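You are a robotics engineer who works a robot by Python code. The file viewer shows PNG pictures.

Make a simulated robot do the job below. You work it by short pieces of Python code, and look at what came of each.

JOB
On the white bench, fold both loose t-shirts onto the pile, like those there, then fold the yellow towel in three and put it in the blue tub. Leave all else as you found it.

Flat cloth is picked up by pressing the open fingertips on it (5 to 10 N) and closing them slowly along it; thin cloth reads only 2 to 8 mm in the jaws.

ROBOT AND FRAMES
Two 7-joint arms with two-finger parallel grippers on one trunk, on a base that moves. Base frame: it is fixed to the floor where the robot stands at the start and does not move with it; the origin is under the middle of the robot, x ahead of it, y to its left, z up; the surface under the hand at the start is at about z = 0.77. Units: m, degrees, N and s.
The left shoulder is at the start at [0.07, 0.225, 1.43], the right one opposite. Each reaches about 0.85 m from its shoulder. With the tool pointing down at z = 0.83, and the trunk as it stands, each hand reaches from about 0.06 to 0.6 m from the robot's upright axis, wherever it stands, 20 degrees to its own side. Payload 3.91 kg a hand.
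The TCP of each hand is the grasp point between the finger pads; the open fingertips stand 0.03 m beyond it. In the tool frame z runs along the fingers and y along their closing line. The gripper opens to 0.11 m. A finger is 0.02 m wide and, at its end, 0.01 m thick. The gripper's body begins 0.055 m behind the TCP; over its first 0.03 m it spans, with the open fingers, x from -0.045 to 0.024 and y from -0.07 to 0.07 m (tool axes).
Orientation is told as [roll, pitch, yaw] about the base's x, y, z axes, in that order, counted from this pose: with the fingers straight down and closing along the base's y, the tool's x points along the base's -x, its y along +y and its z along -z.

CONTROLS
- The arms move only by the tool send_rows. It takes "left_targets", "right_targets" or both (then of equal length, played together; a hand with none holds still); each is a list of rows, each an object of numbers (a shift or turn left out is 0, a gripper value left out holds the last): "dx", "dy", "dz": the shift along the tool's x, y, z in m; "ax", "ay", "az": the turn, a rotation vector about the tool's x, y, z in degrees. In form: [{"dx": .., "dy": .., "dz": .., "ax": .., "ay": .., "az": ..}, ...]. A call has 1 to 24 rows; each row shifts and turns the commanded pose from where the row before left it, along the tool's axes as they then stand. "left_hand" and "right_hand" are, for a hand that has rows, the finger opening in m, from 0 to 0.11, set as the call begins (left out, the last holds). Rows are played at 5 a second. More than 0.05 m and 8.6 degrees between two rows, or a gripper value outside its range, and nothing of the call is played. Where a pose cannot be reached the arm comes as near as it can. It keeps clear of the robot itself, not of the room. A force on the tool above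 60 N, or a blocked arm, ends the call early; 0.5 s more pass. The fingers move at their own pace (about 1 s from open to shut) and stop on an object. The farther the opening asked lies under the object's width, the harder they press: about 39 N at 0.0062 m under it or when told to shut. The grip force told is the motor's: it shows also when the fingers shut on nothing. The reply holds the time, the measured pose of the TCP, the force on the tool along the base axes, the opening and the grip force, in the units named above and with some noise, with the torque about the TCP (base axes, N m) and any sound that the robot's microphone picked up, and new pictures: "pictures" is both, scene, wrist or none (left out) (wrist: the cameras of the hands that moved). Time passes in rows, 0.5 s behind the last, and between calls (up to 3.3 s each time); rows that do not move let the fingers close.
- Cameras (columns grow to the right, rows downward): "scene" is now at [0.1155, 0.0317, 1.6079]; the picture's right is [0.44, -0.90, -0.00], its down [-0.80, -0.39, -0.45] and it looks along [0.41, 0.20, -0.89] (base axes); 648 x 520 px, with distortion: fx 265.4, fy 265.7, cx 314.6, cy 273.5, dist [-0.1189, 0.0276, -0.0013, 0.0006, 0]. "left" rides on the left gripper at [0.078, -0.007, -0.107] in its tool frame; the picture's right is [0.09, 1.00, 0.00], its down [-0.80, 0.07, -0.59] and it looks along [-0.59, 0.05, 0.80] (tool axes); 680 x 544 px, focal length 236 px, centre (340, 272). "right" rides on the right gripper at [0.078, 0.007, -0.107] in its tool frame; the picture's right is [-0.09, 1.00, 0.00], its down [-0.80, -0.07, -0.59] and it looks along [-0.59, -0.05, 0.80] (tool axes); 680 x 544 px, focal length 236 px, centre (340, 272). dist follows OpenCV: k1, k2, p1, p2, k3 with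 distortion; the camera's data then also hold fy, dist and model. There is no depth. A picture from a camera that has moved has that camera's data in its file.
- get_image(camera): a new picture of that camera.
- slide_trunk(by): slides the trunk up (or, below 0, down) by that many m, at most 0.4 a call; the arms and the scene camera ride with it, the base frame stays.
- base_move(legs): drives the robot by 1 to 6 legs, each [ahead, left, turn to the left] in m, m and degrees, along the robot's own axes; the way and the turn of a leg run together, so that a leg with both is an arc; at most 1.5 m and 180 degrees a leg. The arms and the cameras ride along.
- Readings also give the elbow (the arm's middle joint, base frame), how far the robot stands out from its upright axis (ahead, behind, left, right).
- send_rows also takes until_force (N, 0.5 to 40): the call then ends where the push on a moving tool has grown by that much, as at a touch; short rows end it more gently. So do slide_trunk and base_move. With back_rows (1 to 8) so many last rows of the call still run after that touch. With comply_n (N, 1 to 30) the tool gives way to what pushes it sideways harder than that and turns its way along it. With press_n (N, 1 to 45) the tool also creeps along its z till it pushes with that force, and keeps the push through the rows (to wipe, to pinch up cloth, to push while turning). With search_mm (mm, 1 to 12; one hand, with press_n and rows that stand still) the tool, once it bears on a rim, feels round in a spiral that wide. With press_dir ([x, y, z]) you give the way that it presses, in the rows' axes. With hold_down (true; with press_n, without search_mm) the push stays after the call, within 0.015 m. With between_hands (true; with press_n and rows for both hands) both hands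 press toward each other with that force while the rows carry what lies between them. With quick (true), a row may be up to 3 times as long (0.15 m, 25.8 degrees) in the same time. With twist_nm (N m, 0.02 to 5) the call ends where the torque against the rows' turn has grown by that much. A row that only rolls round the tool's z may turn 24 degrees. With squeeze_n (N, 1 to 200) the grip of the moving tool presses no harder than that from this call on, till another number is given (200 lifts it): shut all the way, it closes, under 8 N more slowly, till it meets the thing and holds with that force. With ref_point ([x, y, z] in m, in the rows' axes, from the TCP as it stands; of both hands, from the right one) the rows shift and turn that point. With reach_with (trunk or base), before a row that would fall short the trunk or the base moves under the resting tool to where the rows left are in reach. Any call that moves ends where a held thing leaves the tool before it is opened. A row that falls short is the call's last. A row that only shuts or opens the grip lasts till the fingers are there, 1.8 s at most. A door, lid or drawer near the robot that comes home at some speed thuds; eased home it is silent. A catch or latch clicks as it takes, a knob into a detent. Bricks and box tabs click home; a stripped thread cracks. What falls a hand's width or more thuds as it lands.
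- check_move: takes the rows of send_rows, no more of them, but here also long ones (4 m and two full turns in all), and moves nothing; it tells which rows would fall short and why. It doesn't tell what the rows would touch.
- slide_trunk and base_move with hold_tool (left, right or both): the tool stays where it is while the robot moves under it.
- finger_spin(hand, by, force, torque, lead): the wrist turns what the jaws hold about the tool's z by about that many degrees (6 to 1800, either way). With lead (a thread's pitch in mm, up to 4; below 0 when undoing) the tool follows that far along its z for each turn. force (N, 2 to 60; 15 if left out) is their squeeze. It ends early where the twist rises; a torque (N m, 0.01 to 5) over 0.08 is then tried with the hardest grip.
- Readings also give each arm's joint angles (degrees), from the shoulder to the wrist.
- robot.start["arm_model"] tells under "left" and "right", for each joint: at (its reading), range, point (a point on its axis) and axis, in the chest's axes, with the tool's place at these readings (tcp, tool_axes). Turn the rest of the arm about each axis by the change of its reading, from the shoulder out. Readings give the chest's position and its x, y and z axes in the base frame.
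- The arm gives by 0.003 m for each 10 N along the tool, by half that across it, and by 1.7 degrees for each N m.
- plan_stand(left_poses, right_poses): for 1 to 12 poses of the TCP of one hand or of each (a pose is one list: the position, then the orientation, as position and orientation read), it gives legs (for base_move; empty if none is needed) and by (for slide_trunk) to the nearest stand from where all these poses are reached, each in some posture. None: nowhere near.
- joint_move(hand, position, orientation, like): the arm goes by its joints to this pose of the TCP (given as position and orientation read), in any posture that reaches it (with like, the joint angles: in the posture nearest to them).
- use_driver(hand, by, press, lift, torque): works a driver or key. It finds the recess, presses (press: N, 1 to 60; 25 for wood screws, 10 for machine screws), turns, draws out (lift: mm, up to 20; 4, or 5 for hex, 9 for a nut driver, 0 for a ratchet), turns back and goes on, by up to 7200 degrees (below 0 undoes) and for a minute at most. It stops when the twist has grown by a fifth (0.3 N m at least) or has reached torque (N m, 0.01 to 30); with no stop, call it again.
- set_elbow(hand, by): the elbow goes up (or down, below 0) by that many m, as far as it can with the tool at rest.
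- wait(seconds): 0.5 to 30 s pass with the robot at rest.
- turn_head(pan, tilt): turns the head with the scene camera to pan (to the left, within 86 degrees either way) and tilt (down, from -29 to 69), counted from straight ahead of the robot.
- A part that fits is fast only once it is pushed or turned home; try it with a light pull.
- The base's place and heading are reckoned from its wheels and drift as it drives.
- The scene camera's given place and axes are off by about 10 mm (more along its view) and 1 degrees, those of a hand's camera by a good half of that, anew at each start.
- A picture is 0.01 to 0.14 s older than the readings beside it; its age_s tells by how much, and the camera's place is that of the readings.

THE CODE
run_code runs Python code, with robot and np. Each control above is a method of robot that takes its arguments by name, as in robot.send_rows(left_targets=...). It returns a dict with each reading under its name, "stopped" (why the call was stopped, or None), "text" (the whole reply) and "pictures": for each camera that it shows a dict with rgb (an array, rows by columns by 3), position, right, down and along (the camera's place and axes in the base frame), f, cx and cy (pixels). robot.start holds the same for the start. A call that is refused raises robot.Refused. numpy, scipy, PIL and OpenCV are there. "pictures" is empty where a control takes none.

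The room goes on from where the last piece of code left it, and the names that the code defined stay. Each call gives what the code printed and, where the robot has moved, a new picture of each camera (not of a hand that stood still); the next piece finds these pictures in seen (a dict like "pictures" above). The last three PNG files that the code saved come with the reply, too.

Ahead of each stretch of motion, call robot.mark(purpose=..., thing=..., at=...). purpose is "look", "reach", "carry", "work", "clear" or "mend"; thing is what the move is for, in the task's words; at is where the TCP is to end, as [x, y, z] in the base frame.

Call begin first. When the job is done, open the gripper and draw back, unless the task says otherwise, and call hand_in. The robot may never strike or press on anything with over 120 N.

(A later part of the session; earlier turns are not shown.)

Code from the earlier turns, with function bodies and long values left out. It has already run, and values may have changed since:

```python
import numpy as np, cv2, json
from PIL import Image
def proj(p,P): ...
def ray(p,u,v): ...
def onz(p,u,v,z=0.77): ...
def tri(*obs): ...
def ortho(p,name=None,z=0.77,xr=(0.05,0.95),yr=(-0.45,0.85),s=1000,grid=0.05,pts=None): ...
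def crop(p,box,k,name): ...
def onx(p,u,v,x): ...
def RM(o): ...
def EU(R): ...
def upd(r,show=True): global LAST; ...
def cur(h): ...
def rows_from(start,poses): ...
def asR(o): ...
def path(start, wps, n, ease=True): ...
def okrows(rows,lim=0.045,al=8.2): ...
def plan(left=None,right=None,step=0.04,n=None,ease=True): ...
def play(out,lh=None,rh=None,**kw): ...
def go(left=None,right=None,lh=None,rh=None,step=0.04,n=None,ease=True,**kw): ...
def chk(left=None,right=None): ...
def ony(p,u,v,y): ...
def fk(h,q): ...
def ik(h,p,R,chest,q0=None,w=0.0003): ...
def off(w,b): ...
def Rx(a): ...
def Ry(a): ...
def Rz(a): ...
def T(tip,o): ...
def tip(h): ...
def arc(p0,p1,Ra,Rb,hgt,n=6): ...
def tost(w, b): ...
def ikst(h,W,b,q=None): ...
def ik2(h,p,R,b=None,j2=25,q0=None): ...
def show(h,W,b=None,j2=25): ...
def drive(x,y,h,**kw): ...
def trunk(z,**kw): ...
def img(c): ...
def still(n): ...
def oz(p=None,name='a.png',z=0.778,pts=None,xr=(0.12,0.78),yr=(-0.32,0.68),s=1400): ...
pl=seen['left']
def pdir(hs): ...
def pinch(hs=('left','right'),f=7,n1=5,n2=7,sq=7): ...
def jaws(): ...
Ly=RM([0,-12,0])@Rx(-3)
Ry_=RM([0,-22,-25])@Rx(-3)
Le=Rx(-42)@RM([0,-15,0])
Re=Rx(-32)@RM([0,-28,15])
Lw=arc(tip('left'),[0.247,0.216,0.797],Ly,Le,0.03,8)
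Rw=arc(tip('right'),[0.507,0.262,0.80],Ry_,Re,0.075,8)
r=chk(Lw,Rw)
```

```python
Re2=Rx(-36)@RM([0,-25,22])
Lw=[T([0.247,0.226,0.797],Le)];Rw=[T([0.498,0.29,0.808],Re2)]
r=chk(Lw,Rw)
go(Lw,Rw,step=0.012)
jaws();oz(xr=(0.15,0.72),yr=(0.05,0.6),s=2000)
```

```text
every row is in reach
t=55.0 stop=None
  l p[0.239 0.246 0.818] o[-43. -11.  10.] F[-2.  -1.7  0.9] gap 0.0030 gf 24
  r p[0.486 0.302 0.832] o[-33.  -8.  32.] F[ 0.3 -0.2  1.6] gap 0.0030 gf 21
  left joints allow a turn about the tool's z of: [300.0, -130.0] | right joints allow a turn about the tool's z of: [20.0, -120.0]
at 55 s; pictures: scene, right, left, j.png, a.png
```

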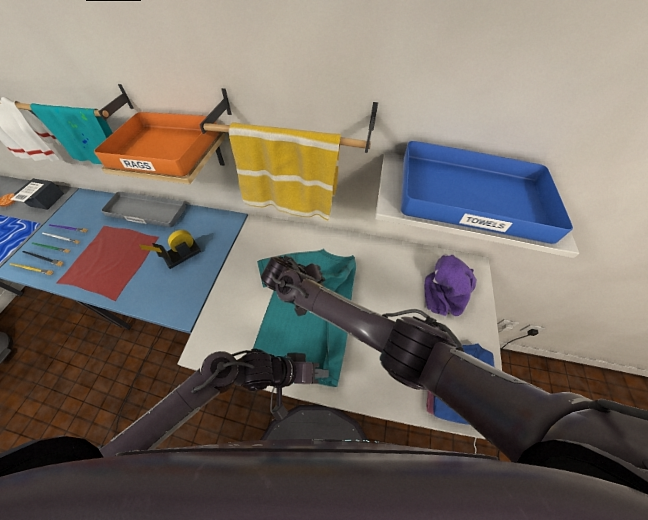

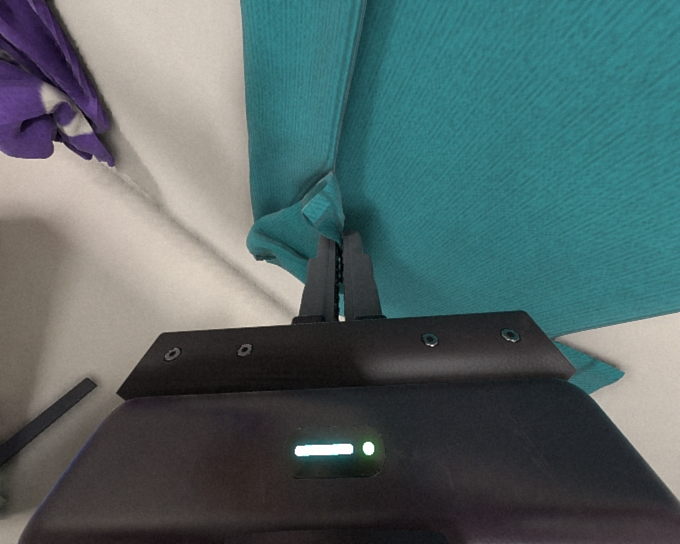

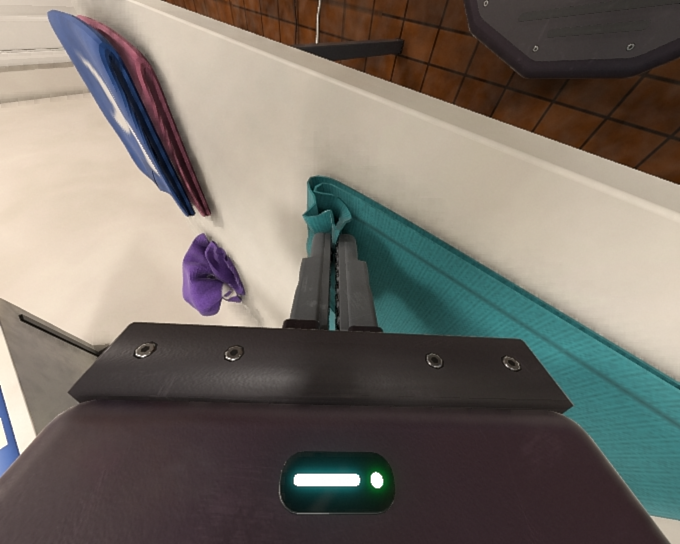

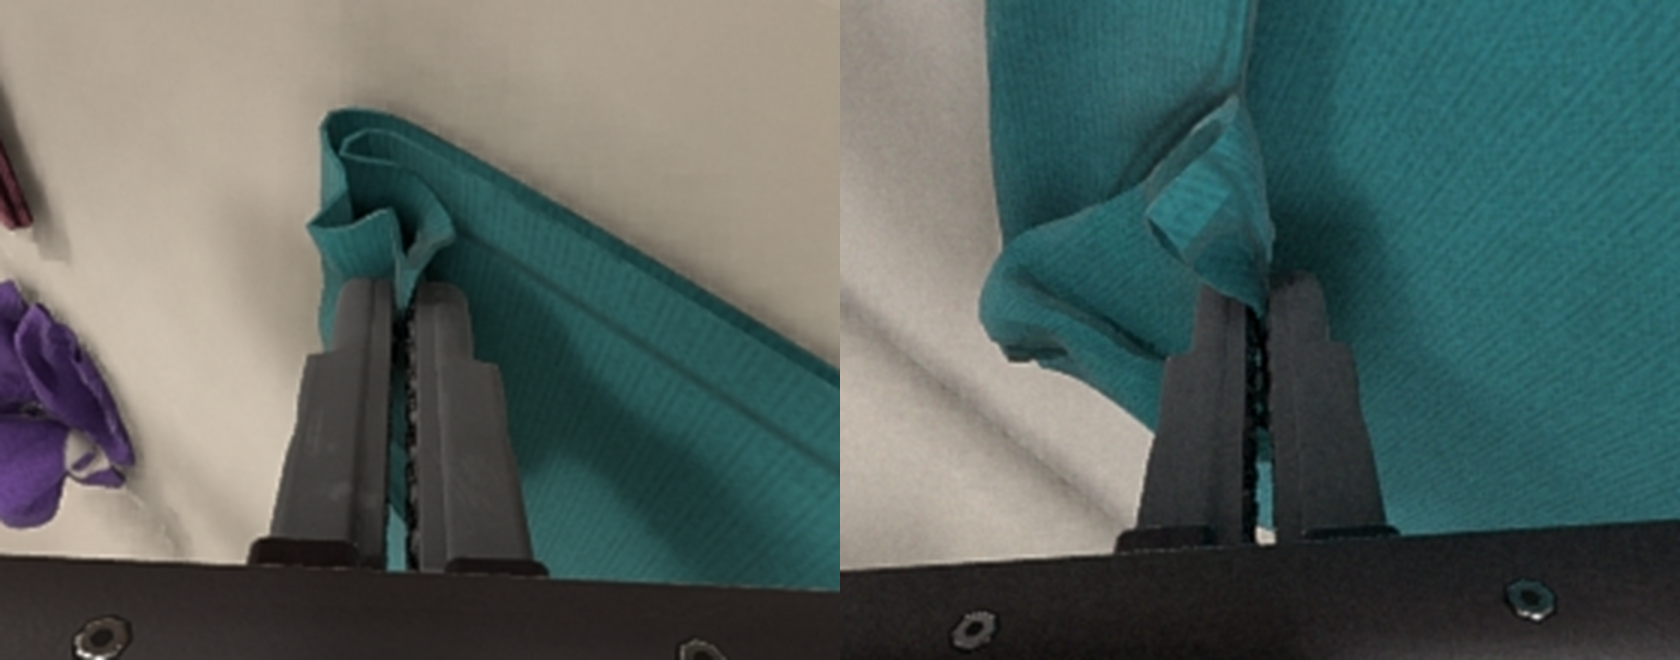

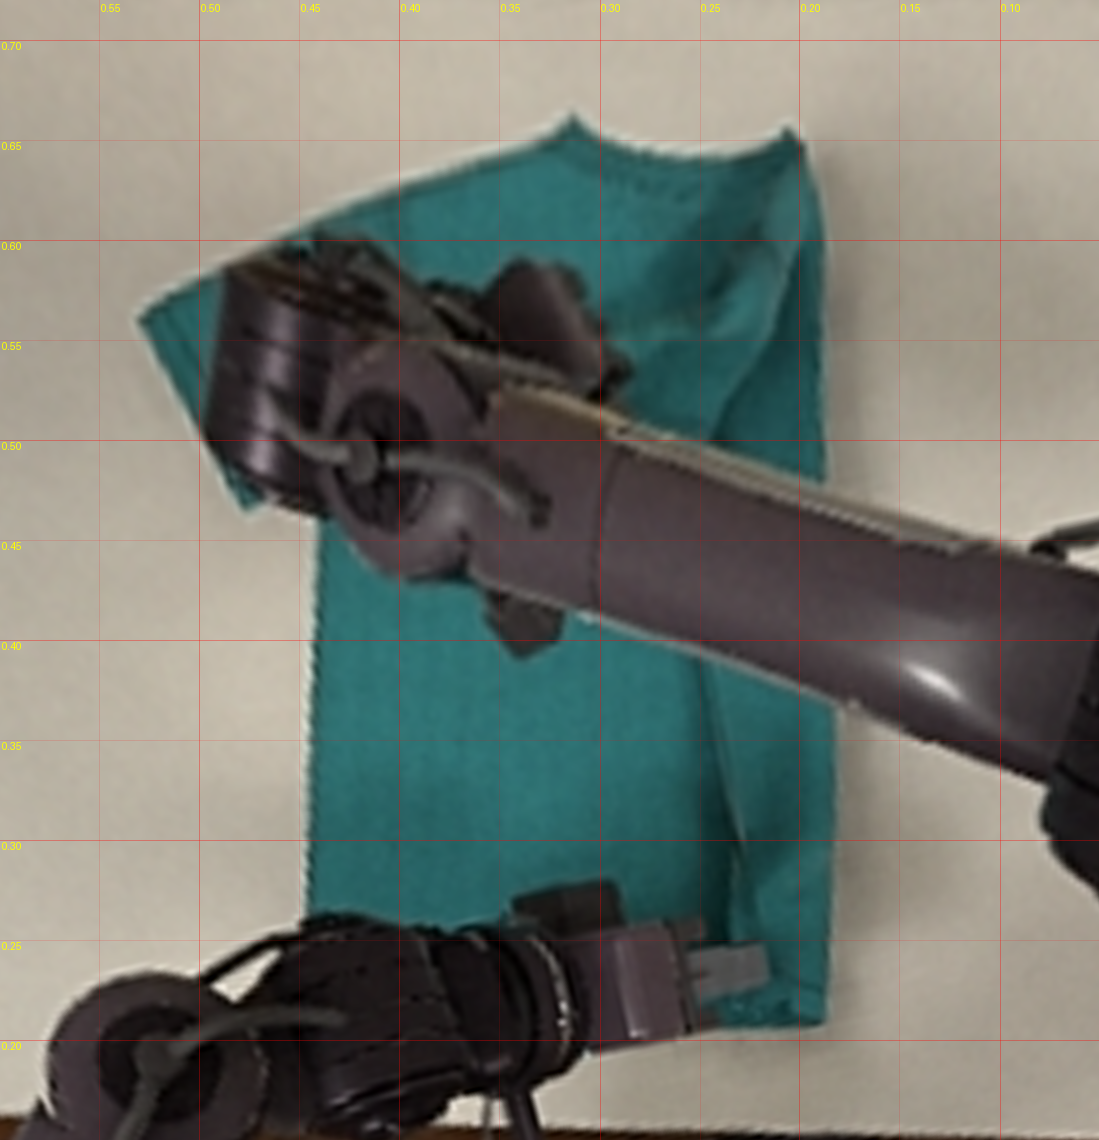

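```python
robot.mark(purpose='clear',thing='teal t-shirt',at=[0.25,0.36,0.92])
go([T([0.247,0.24,0.797],Le)],[T([0.495,0.30,0.80],Re2)],lh=0.025,rh=0.025,n=4)
Lw=[T([0.247,0.275,0.805],Le),T([0.30,0.45,0.90],RM([-10,-18,0]))]
Rw=[T([0.485,0.33,0.81],Rx(-25)@RM([0,-25,22])),T([0.42,0.30,0.87],RM([0,-20,15])),T([0.30,0.12,0.90],RM([0,-12,10]))]
chk(Lw+Lw[-1:],Rw)
go(Lw,Rw,lh=0.035,rh=0.035)
oz(xr=(0.15,0.72),yr=(0.05,0.6),s=2000)
```

```text
t=57.2 stop=None
  l p[0.239 0.259 0.819] o[-43. -11.  10.] F[-0.7 -3.9  1.9] gap 0.0250 gf 0
  r p[0.484 0.312 0.825] o[-34.  -8.  32.] F[ 1.5 -0.2  2.4] gap 0.0250 gf 0
  left joints allow a turn about the tool's z of: [300.0, -130.0] | right joints allow a turn about the tool's z of: [0.0, -30.0]
every row is in reach
t=60.7 stop=None
  l p[0.291 0.454 0.928] o[-10. -18.  -0.] F[-0.1 -2.5  1.1] gap 0.0350 gf 0
  r p[0.294 0.118 0.93 ] o[ -0. -12.  10.] F[ 0.4  1.9 -0.7] gap 0.0350 gf 0
  left joints allow a turn about the tool's z of: [280.0, -90.0] | right joints allow a turn about the tool's z of: [190.0, -260.0]
at 61 s; pictures: scene, right, left, a.png
```

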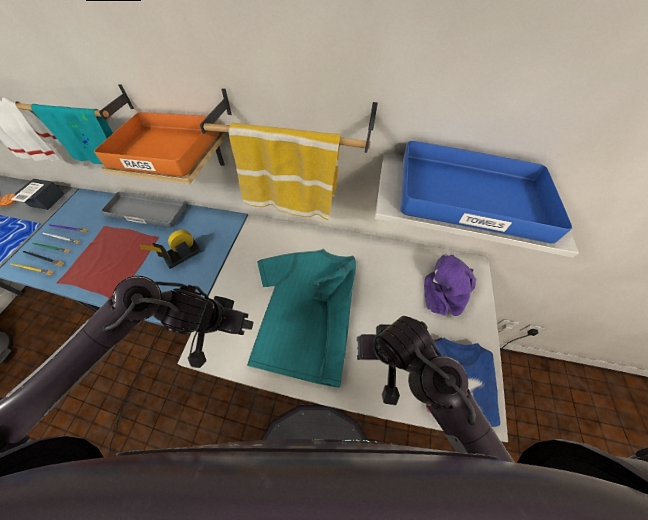

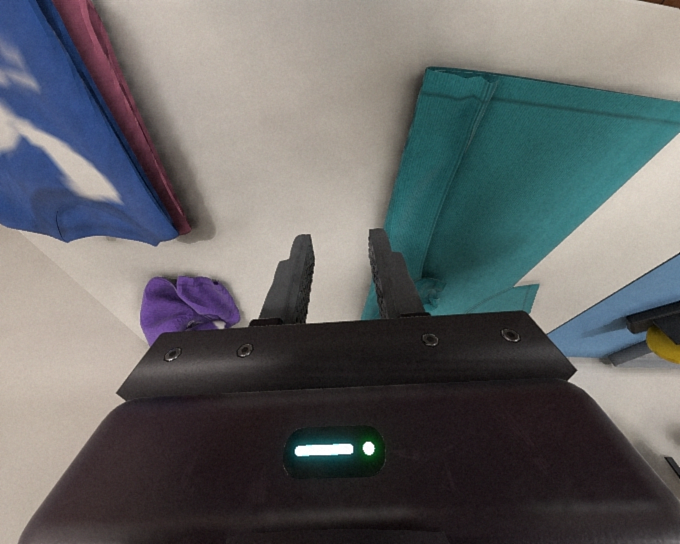

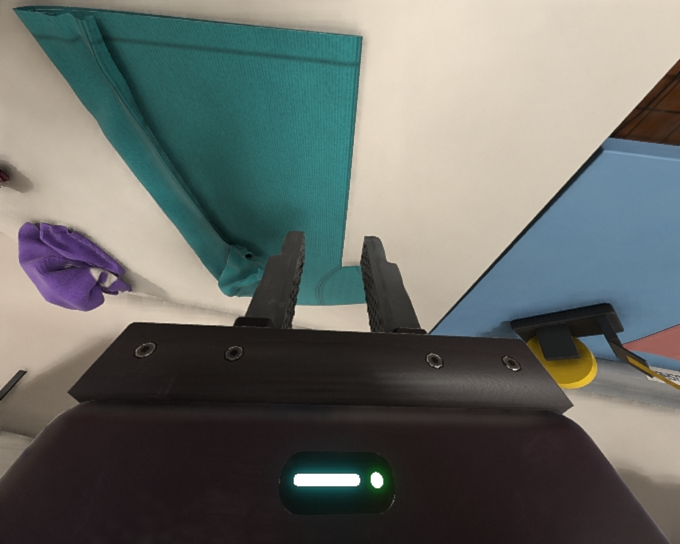

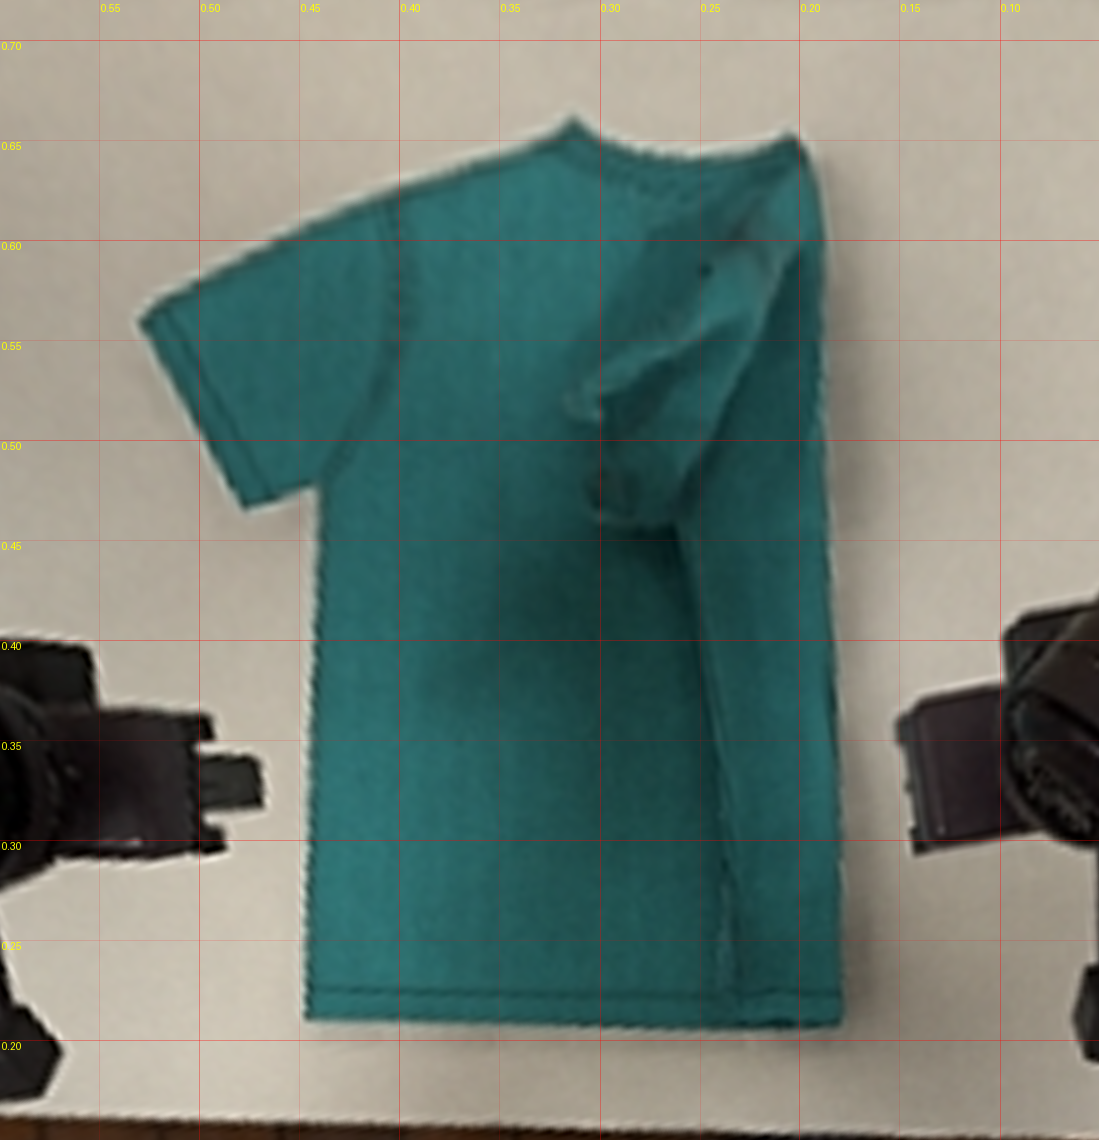

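```python
crop(seen['left'],(190,220,290,310),9,'a.png');crop(seen['scene'],(295,240,370,320),12,'b.png')
```

```text
at 61 s; pictures: a.png, b.png
```

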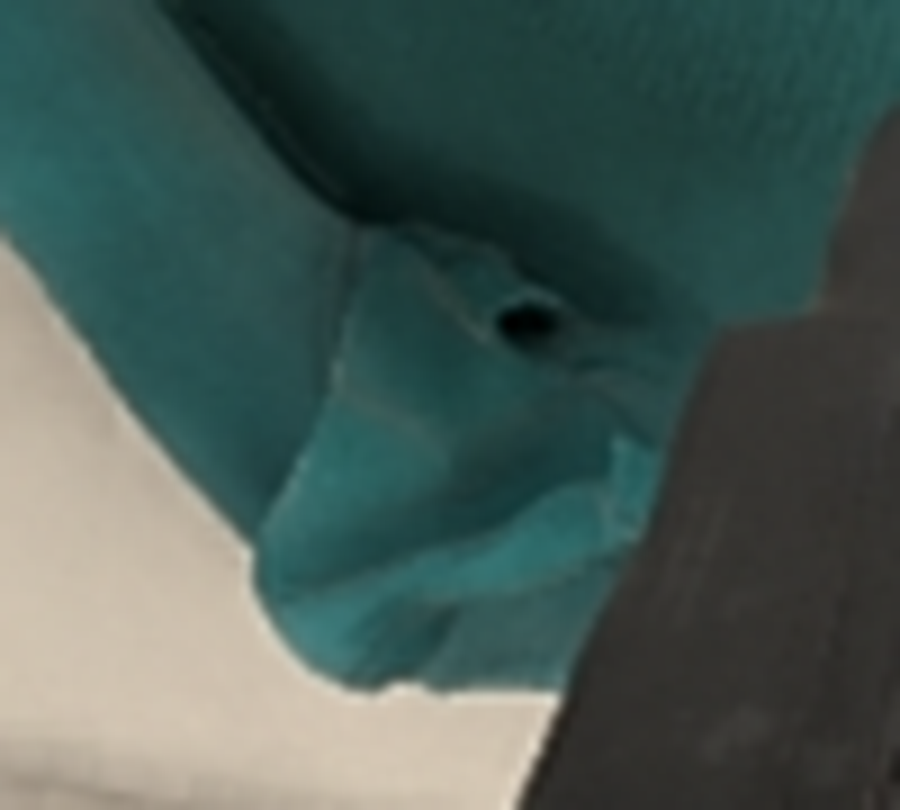

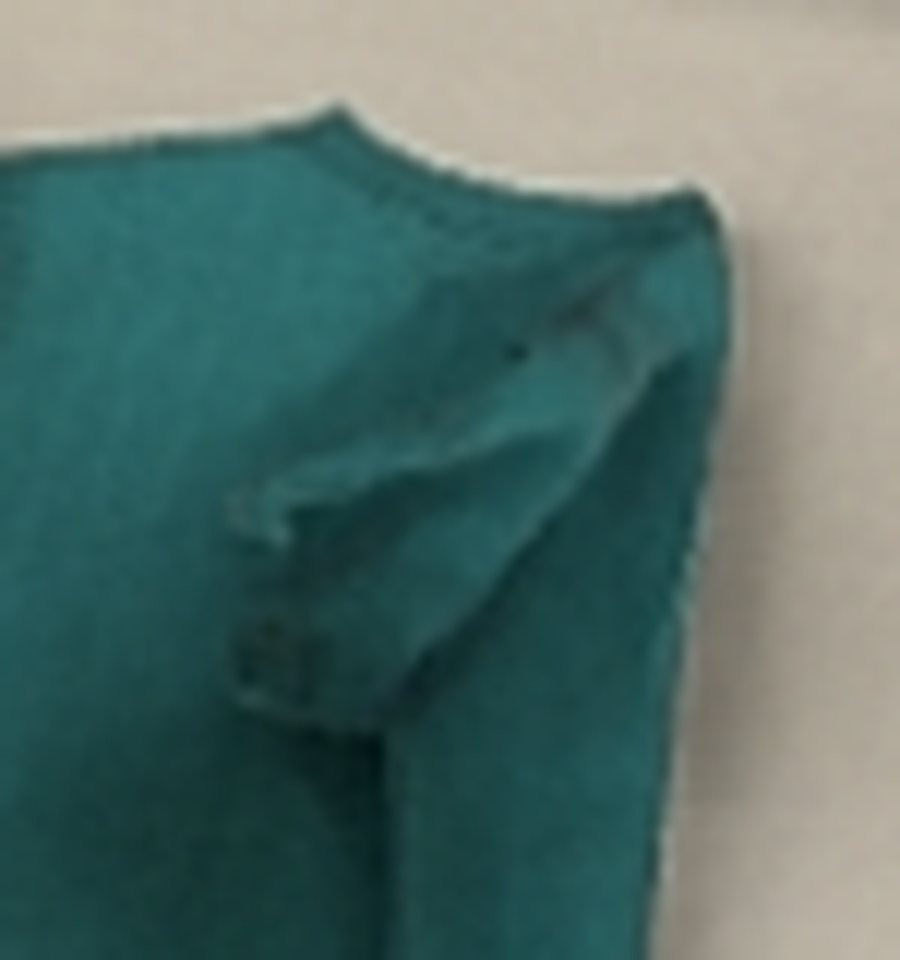

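```python
pl=seen['left'];ps=seen['scene']
print('corner',tri((pl,258.9,268.9),(ps,318.75,285)))
print('armpit',tri((pl,190+358/9,220+228/9),(ps,295+385/12,240+725/12)))
for a in[(690,355),(610,430),(560,490),(480,590)]:
    print('ridge',tri((pl,190+258/9,220+550/9),(ps,295+a[0]/12,240+a[1]/12)),tri((pl,190+335/9,220+395/9),(ps,295+a[0]/12,240+a[1]/12)))
oz(pl,'a.png',xr=(0.15,0.72),yr=(0.05,0.6),s=2000)
```

```text
corner (array([0.499, 0.297, 0.801]), [0.002, 0.002])
armpit (array([0.453, 0.261, 0.797]), [0.0026, 0.0026])
ridge (array([0.577, 0.196, 0.798]), [0.0026, 0.0026]) (array([0.598, 0.188, 0.751]), [0.013, 0.013])
ridge (array([0.541, 0.217, 0.815]), [0.001, 0.001]) (array([0.559, 0.211, 0.772]), [0.0083, 0.0083])
ridge (array([0.518, 0.229, 0.825]), [0.0047, 0.0047]) (array([0.534, 0.224, 0.784]), [0.0039, 0.0039])
ridge (array([0.48 , 0.248, 0.84 ]), [0.0106, 0.0106]) (array([0.494, 0.244, 0.804]), [0.0032, 0.0032])
at 61 s; pictures: a.png
```

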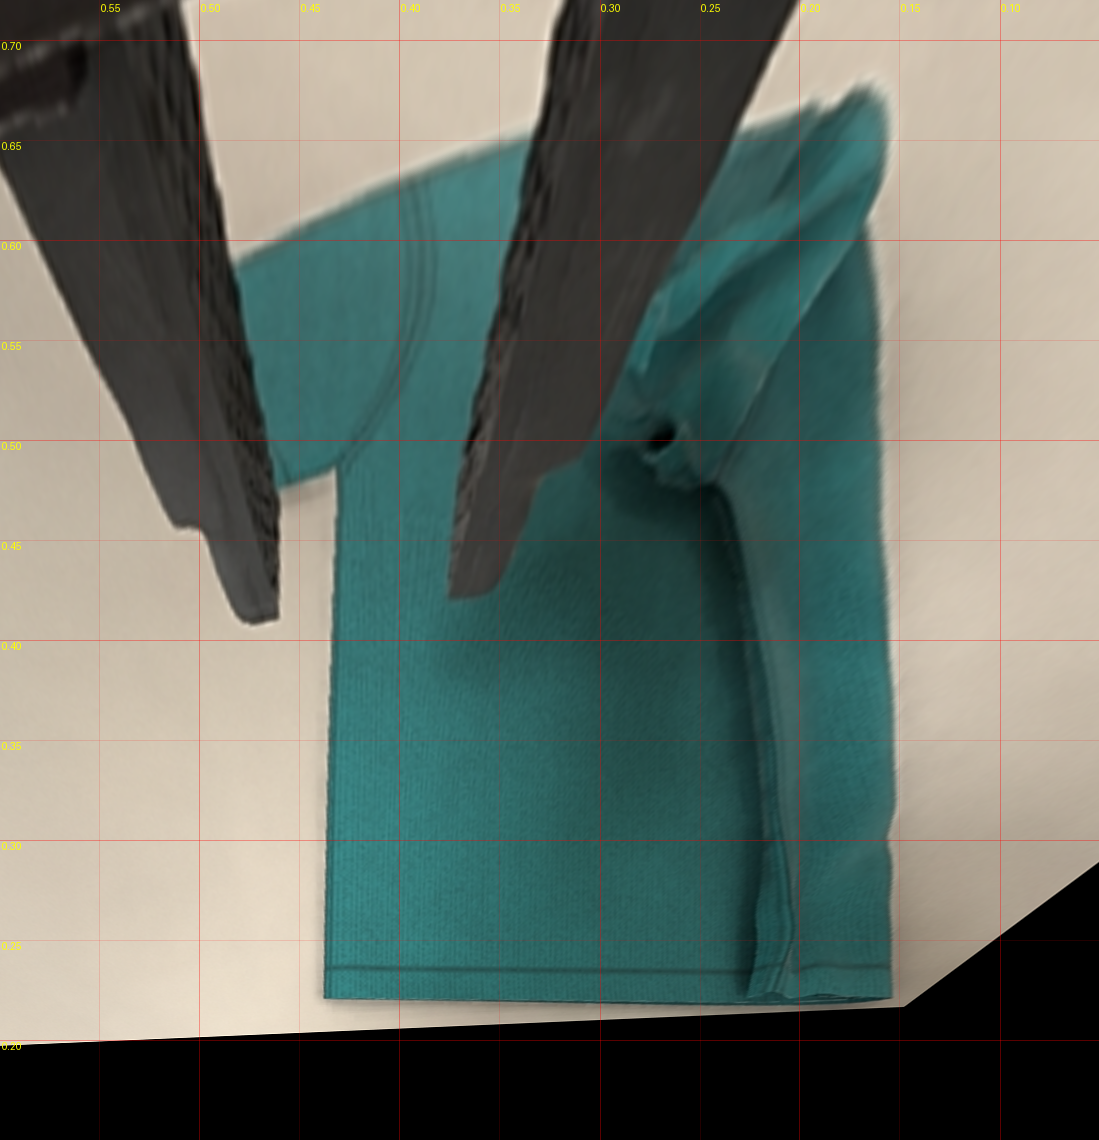

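```python
robot.mark(purpose='reach',thing='teal t-shirt',at=[0.505,0.295,0.82])
drive(-0.04,0.335,-12)
Ls=RM([0,-22,-50]);Rn=RM([0,-12,0])@Rx(3)
Lw=[T([0.515,0.29,0.835],Ls)]
chk(Lw,None)
go(Lw,None,lh=0.04)
pl2=img('left');crop(pl2,(200,120,480,340),4,'a.png');oz(pl2,'b.png',z=0.80,xr=(0.42,0.68),yr=(0.15,0.42),s=3500)
```

```text
t=62.4 stop=None
  l p[0.365 0.438 0.929] o[-10. -18. -24.] F[-2.4 -2.2  0. ] gap 0.0350 gf 0
  r p[0.233 0.129 0.93 ] o[  0. -12. -13.] F[1.2 2.1 1.2] gap 0.0350 gf 0
  base [-0.0417, 0.3343, -11.6] chest [-0.0397, 0.3337, 1.36]
every row is in reach
t=64.7 stop=None
  l p[0.509 0.3   0.862] o[  0. -22. -50.] F[-3.1 -2.2  0. ] gap 0.0400 gf 0
  r p[0.234 0.13  0.93 ] o[ -0. -12. -13.] F[1.5 0.9 0. ] gap 0.0350 gf 0
  left joints allow a turn about the tool's z of: [290.0, -160.0]
at 65 s; pictures: scene, right, left, a.png, b.png
```

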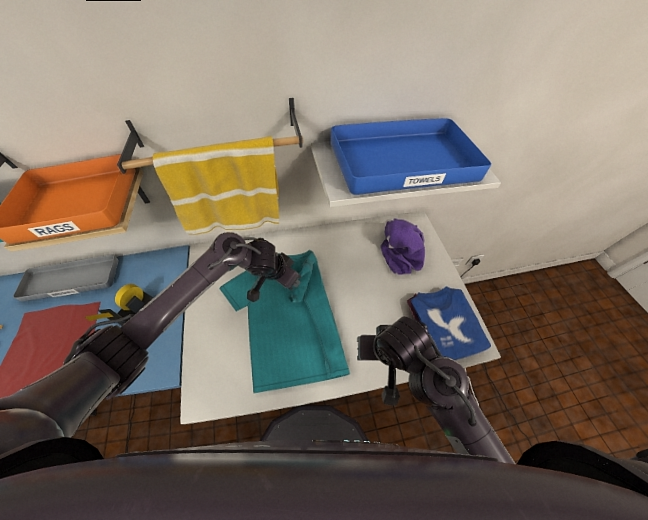

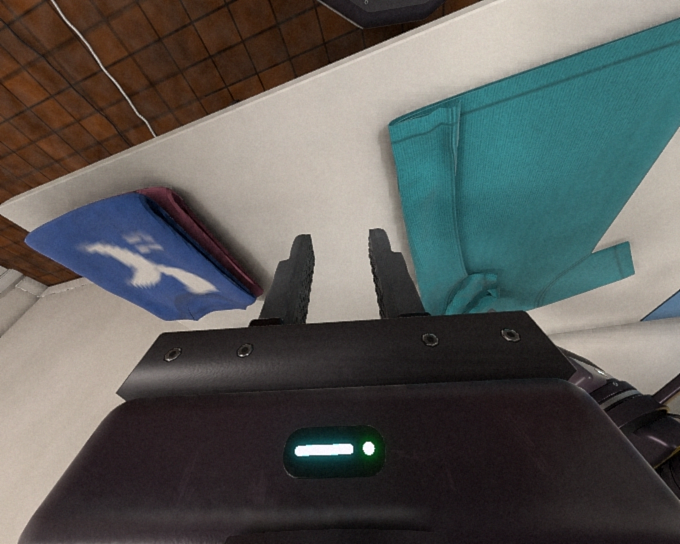

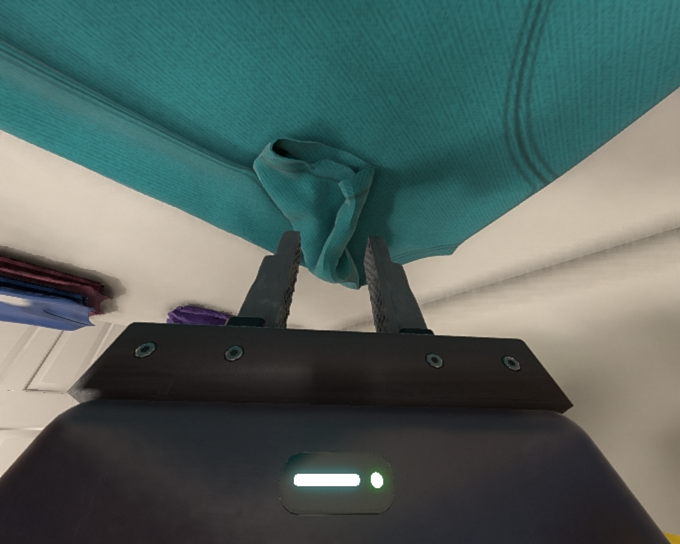

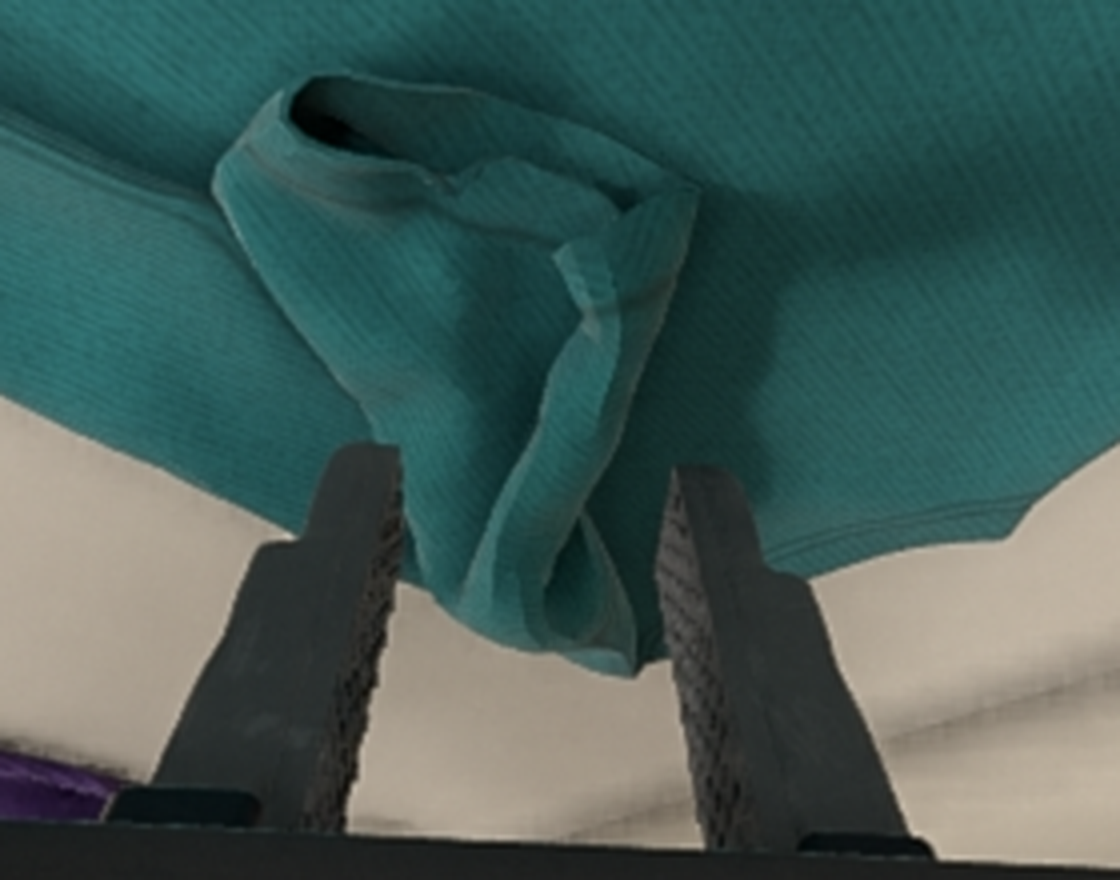

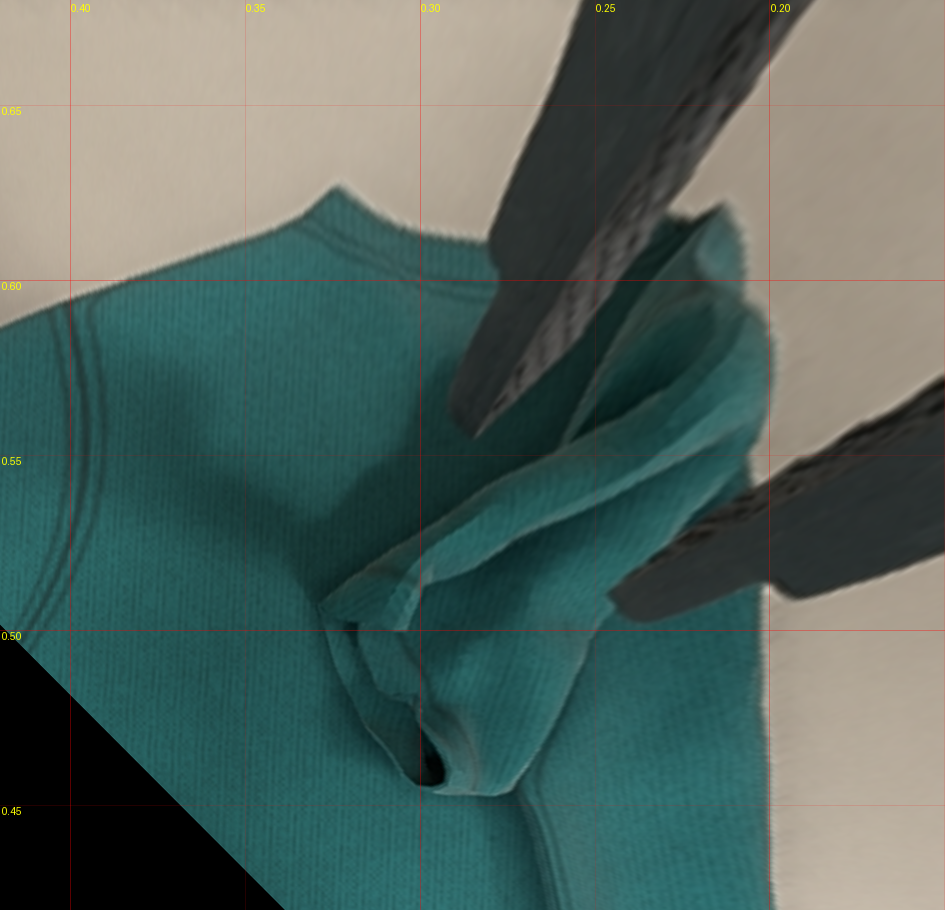

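```python
robot.mark(purpose='work',thing='teal t-shirt',at=[0.54,0.35,0.82])
go([T([0.513,0.303,0.787],Ls)],None,lh=0.035,n=4)
upd(robot.send_rows(left_targets=still(4),left_hand=0.0,squeeze_n=15))
Ls2=RM([0,-22,-35])@Rx(22)
Lw=[T([0.53,0.32,0.803],RM([0,-22,-42])@Rx(10)),T([0.548,0.333,0.795],Ls2)]
print(Ls2[:,2])
go(Lw,None,step=0.015)
pl2=img('left');crop(pl2,(150,100,500,360),3,'a.png')
```

```text
t=65.9 stop=None
  l p[0.506 0.312 0.815] o[ -0. -22. -50.] F[-0.9 -1.7  1.5] gap 0.0350 gf 0
  r p[0.234 0.13  0.93 ] o[ -0. -12. -13.] F[1.4 1.  0.1] gap 0.0350 gf 0
  left joints allow a turn about the tool's z of: [290.0, -150.0]
t=69.0 stop=None
  l p[0.506 0.312 0.815] o[ -0. -22. -50.] F[-1.3 -0.9 -0.8] gap 0.0026 gf 16
  r p[0.234 0.13  0.93 ] o[ -0. -12. -13.] F[1.4 1.  0.1] gap 0.0350 gf 0
  left joints allow a turn about the tool's z of: [290.0, -150.0]
[ 0.07  -0.506 -0.86 ]
t=70.5 stop=None
  l p[0.546 0.347 0.821] o[-22. -22. -35.] F[ 0.4 -1.6  2.6] gap 0.0026 gf 16
  r p[0.234 0.13  0.93 ] o[ -0. -12. -13.] F[1.4 1.2 0. ] gap 0.0350 gf 0
  left joints allow a turn about the tool's z of: [300.0, -190.0]
at 70 s; pictures: scene, left, a.png
```

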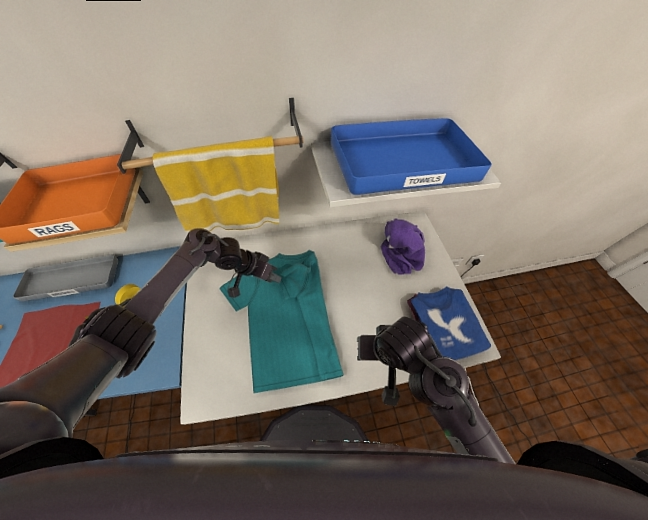

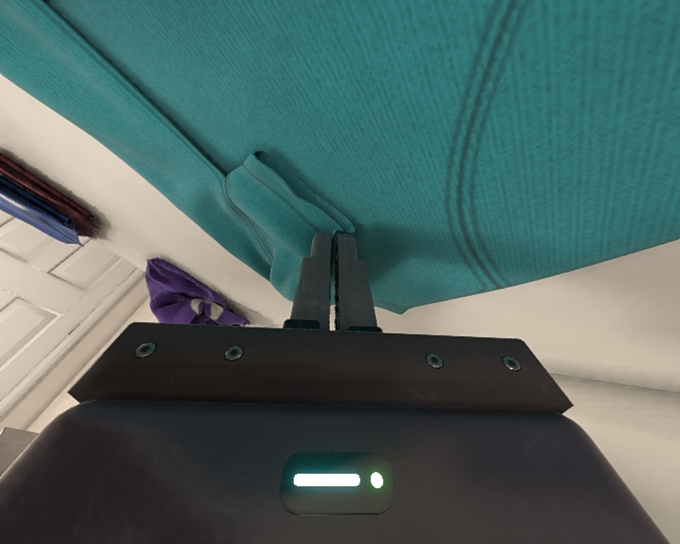

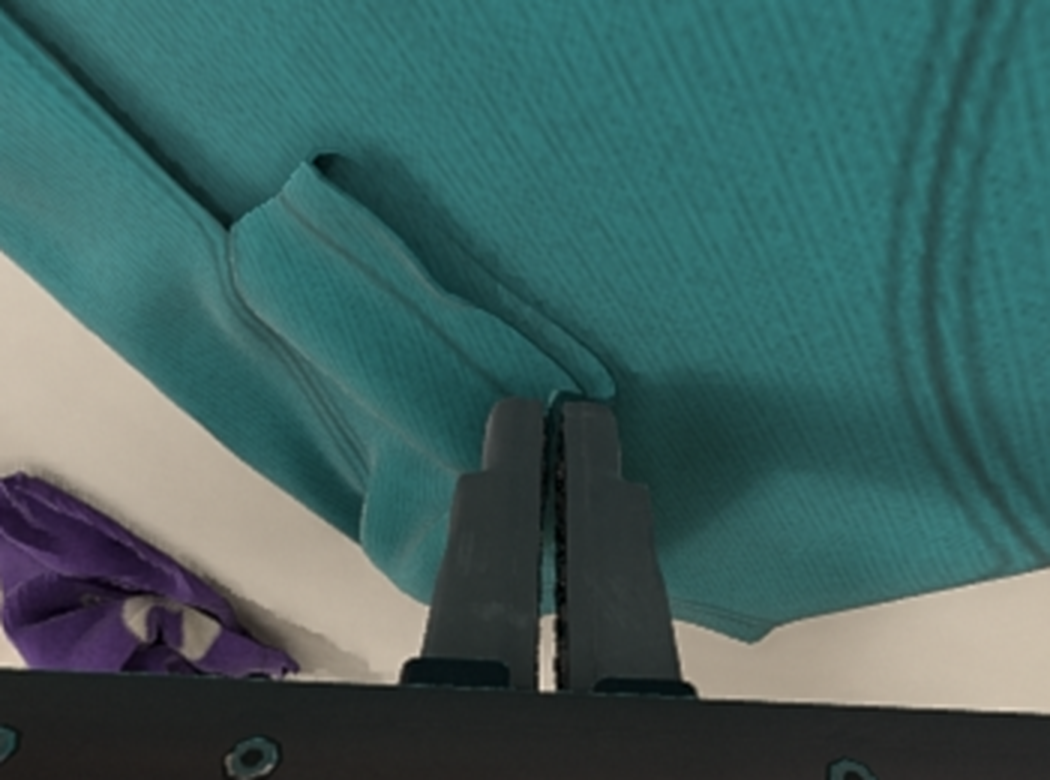

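```python
robot.mark(purpose='reach',thing='teal t-shirt',at=[0.525,0.50,0.80])
go([T([0.55,0.34,0.795],Ls2)],None,lh=0.03,n=3)
Lf=RM([0,-22,25])@Rx(3)
Lw=[T([0.555,0.375,0.815],RM([-10,-22,-25])),T([0.545,0.46,0.825],RM([0,-22,10])),T([0.54,0.505,0.815],Lf)]
Rw=[T([0.245,0.425,0.812],Rn)]
chk(Lw,Rw*3)
go(Lw,Rw,lh=0.035,rh=0.035)
oz(img('left'),'a.png',xr=(0.4,0.7),yr=(0.25,0.65),s=2500);oz(img('right'),'b.png',xr=(0.15,0.45),yr=(0.15,0.55),s=2500);oz(None,'c.png',xr=(0.15,0.72),yr=(0.05,0.6),s=1800)
```

```text
t=71.5 stop=None
  l p[0.548 0.356 0.82 ] o[-22. -22. -35.] F[-0.9 -3.5  0.7] gap 0.0296 gf 0
  r p[0.234 0.13  0.93 ] o[ -0. -12. -13.] F[ 1.8  1.1 -0.1] gap 0.0350 gf 0
  left joints allow a turn about the tool's z of: [300.0, -190.0]
every row is in reach
t=74.2 stop=None
  l p[0.529 0.503 0.843] o[ -3. -22.  25.] F[ 1.  -2.4  1.3] gap 0.0346 gf 0
  r p[0.239 0.427 0.841] o[ -3. -12.   0.] F[-0.6  0.2  0.3] gap 0.0350 gf 0
  left joints allow a turn about the tool's z of: [350.0, -140.0] | right joints allow a turn about the tool's z of: [110.0, -220.0]
at 74 s; pictures: scene, right, left, a.png, b.png, c.png
```

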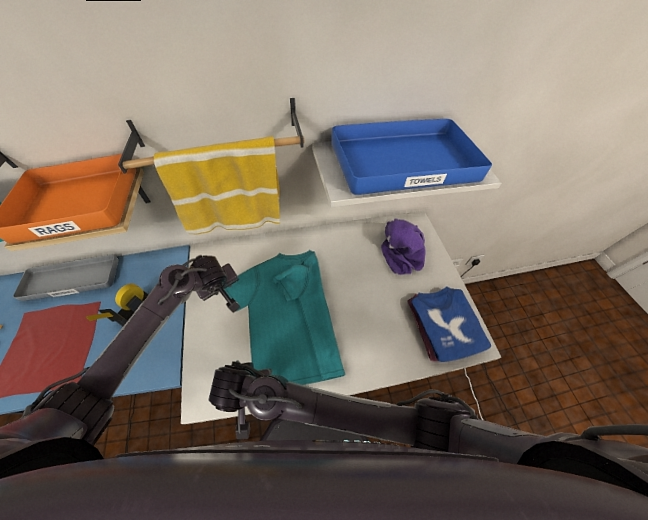

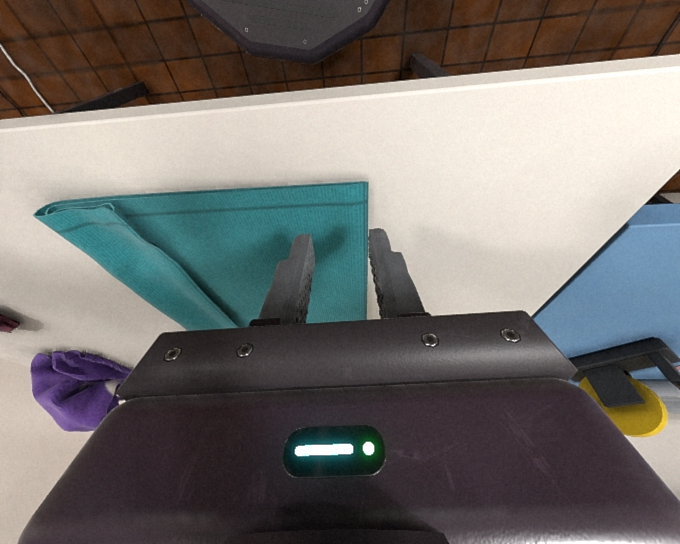

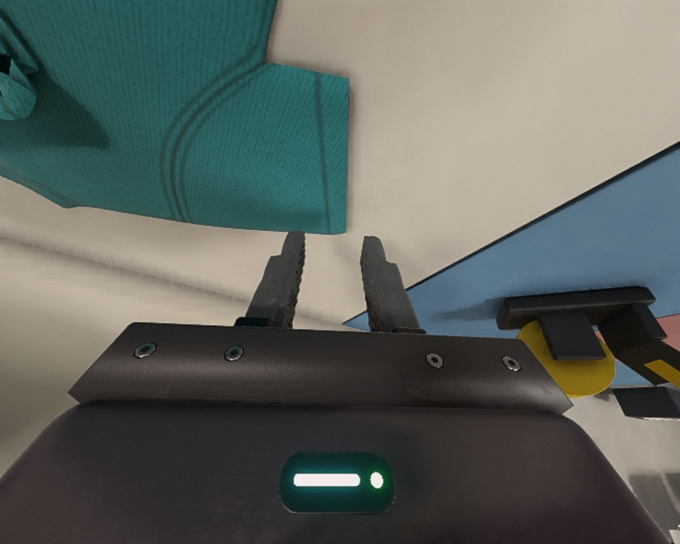

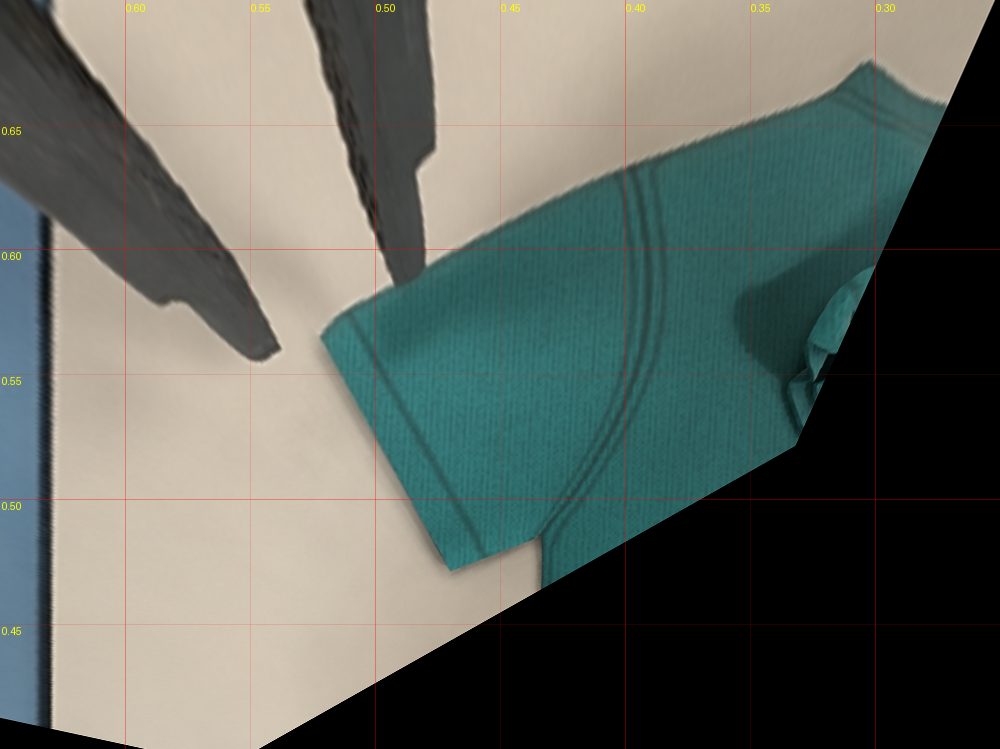

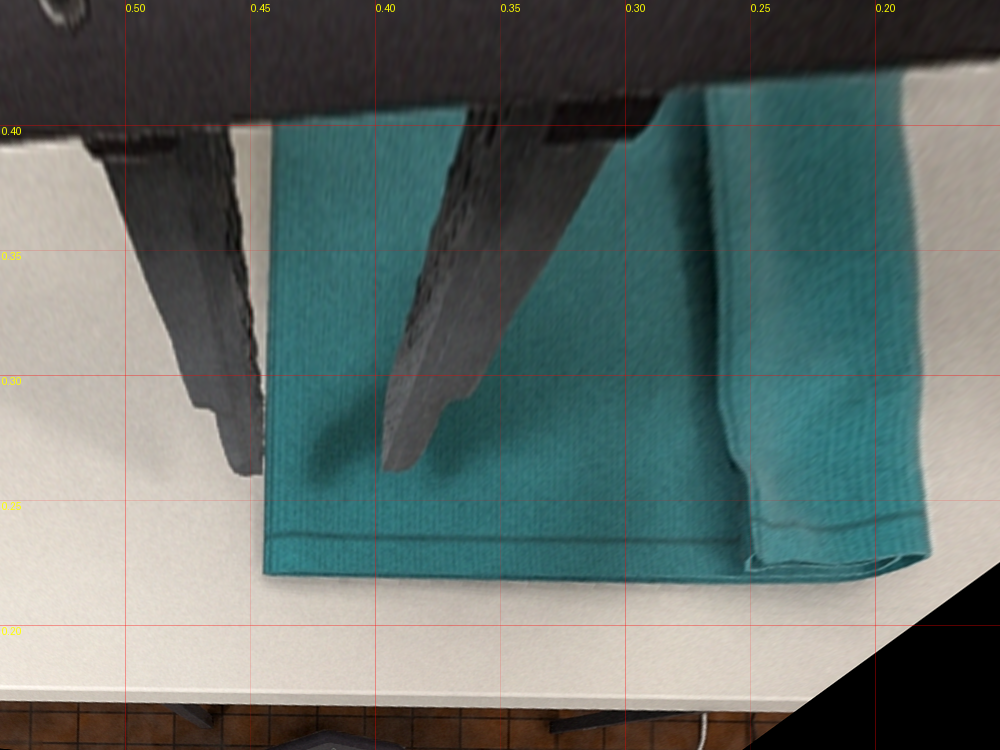

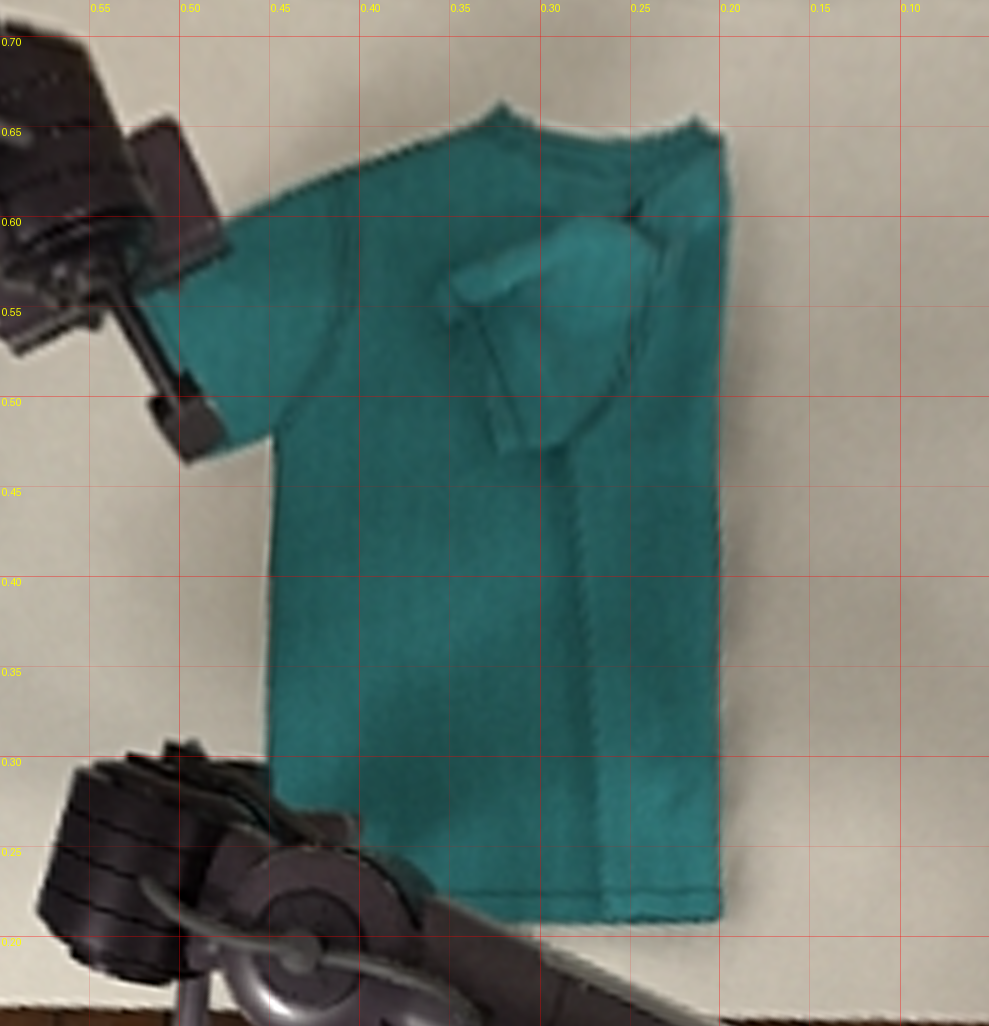

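```python
go([T([0.552,0.501,0.777],Lf)],[T([0.245,0.4305,0.7755],Rn)],n=4)
pinch(n1=4);jaws();oz(None,'c.png',xr=(0.15,0.72),yr=(0.05,0.6),s=1800)
```

```text
t=76.1 stop=None
  l p[0.541 0.497 0.805] o[ -3. -22.  25.] F[-1.9 -1.5 -1.2] gap 0.0346 gf 0
  r p[0.239 0.433 0.805] o[ -3. -12.  -0.] F[-0.1 -0.5  2.2] gap 0.0350 gf 0
  left joints allow a turn about the tool's z of: [350.0, -130.0] | right joints allow a turn about the tool's z of: [80.0, -130.0]
t=77.1 stop=None
  l p[0.541 0.497 0.803] o[ -3. -22.  25.] F[-4.6 -1.1  6.8] gap 0.0346 gf 1
  r p[0.238 0.433 0.802] o[ -3. -12.  -0.] F[-1.7 -1.7  8.4] gap 0.0348 gf 0
  left joints allow a turn about the tool's z of: [350.0, -130.0] | right joints allow a turn about the tool's z of: [70.0, -120.0]
  tips [array([0.552, 0.5  , 0.775]), array([0.244, 0.431, 0.773])]
t=81.1 stop=None
  l p[0.542 0.496 0.803] o[ -3. -22.  25.] F[-3.  -2.8  7.4] gap 0.0039 gf 8
  r p[0.238 0.433 0.803] o[ -3. -12.   0.] F[ 1.  -1.3  6.9] gap 0.0034 gf 10
  left joints allow a turn about the tool's z of: [350.0, -130.0] | right joints allow a turn about the tool's z of: [70.0, -120.0]
  tips [array([0.554, 0.499, 0.776]), array([0.245, 0.432, 0.774])]
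at 81 s; pictures: scene, right, left, j.png, c.png
```

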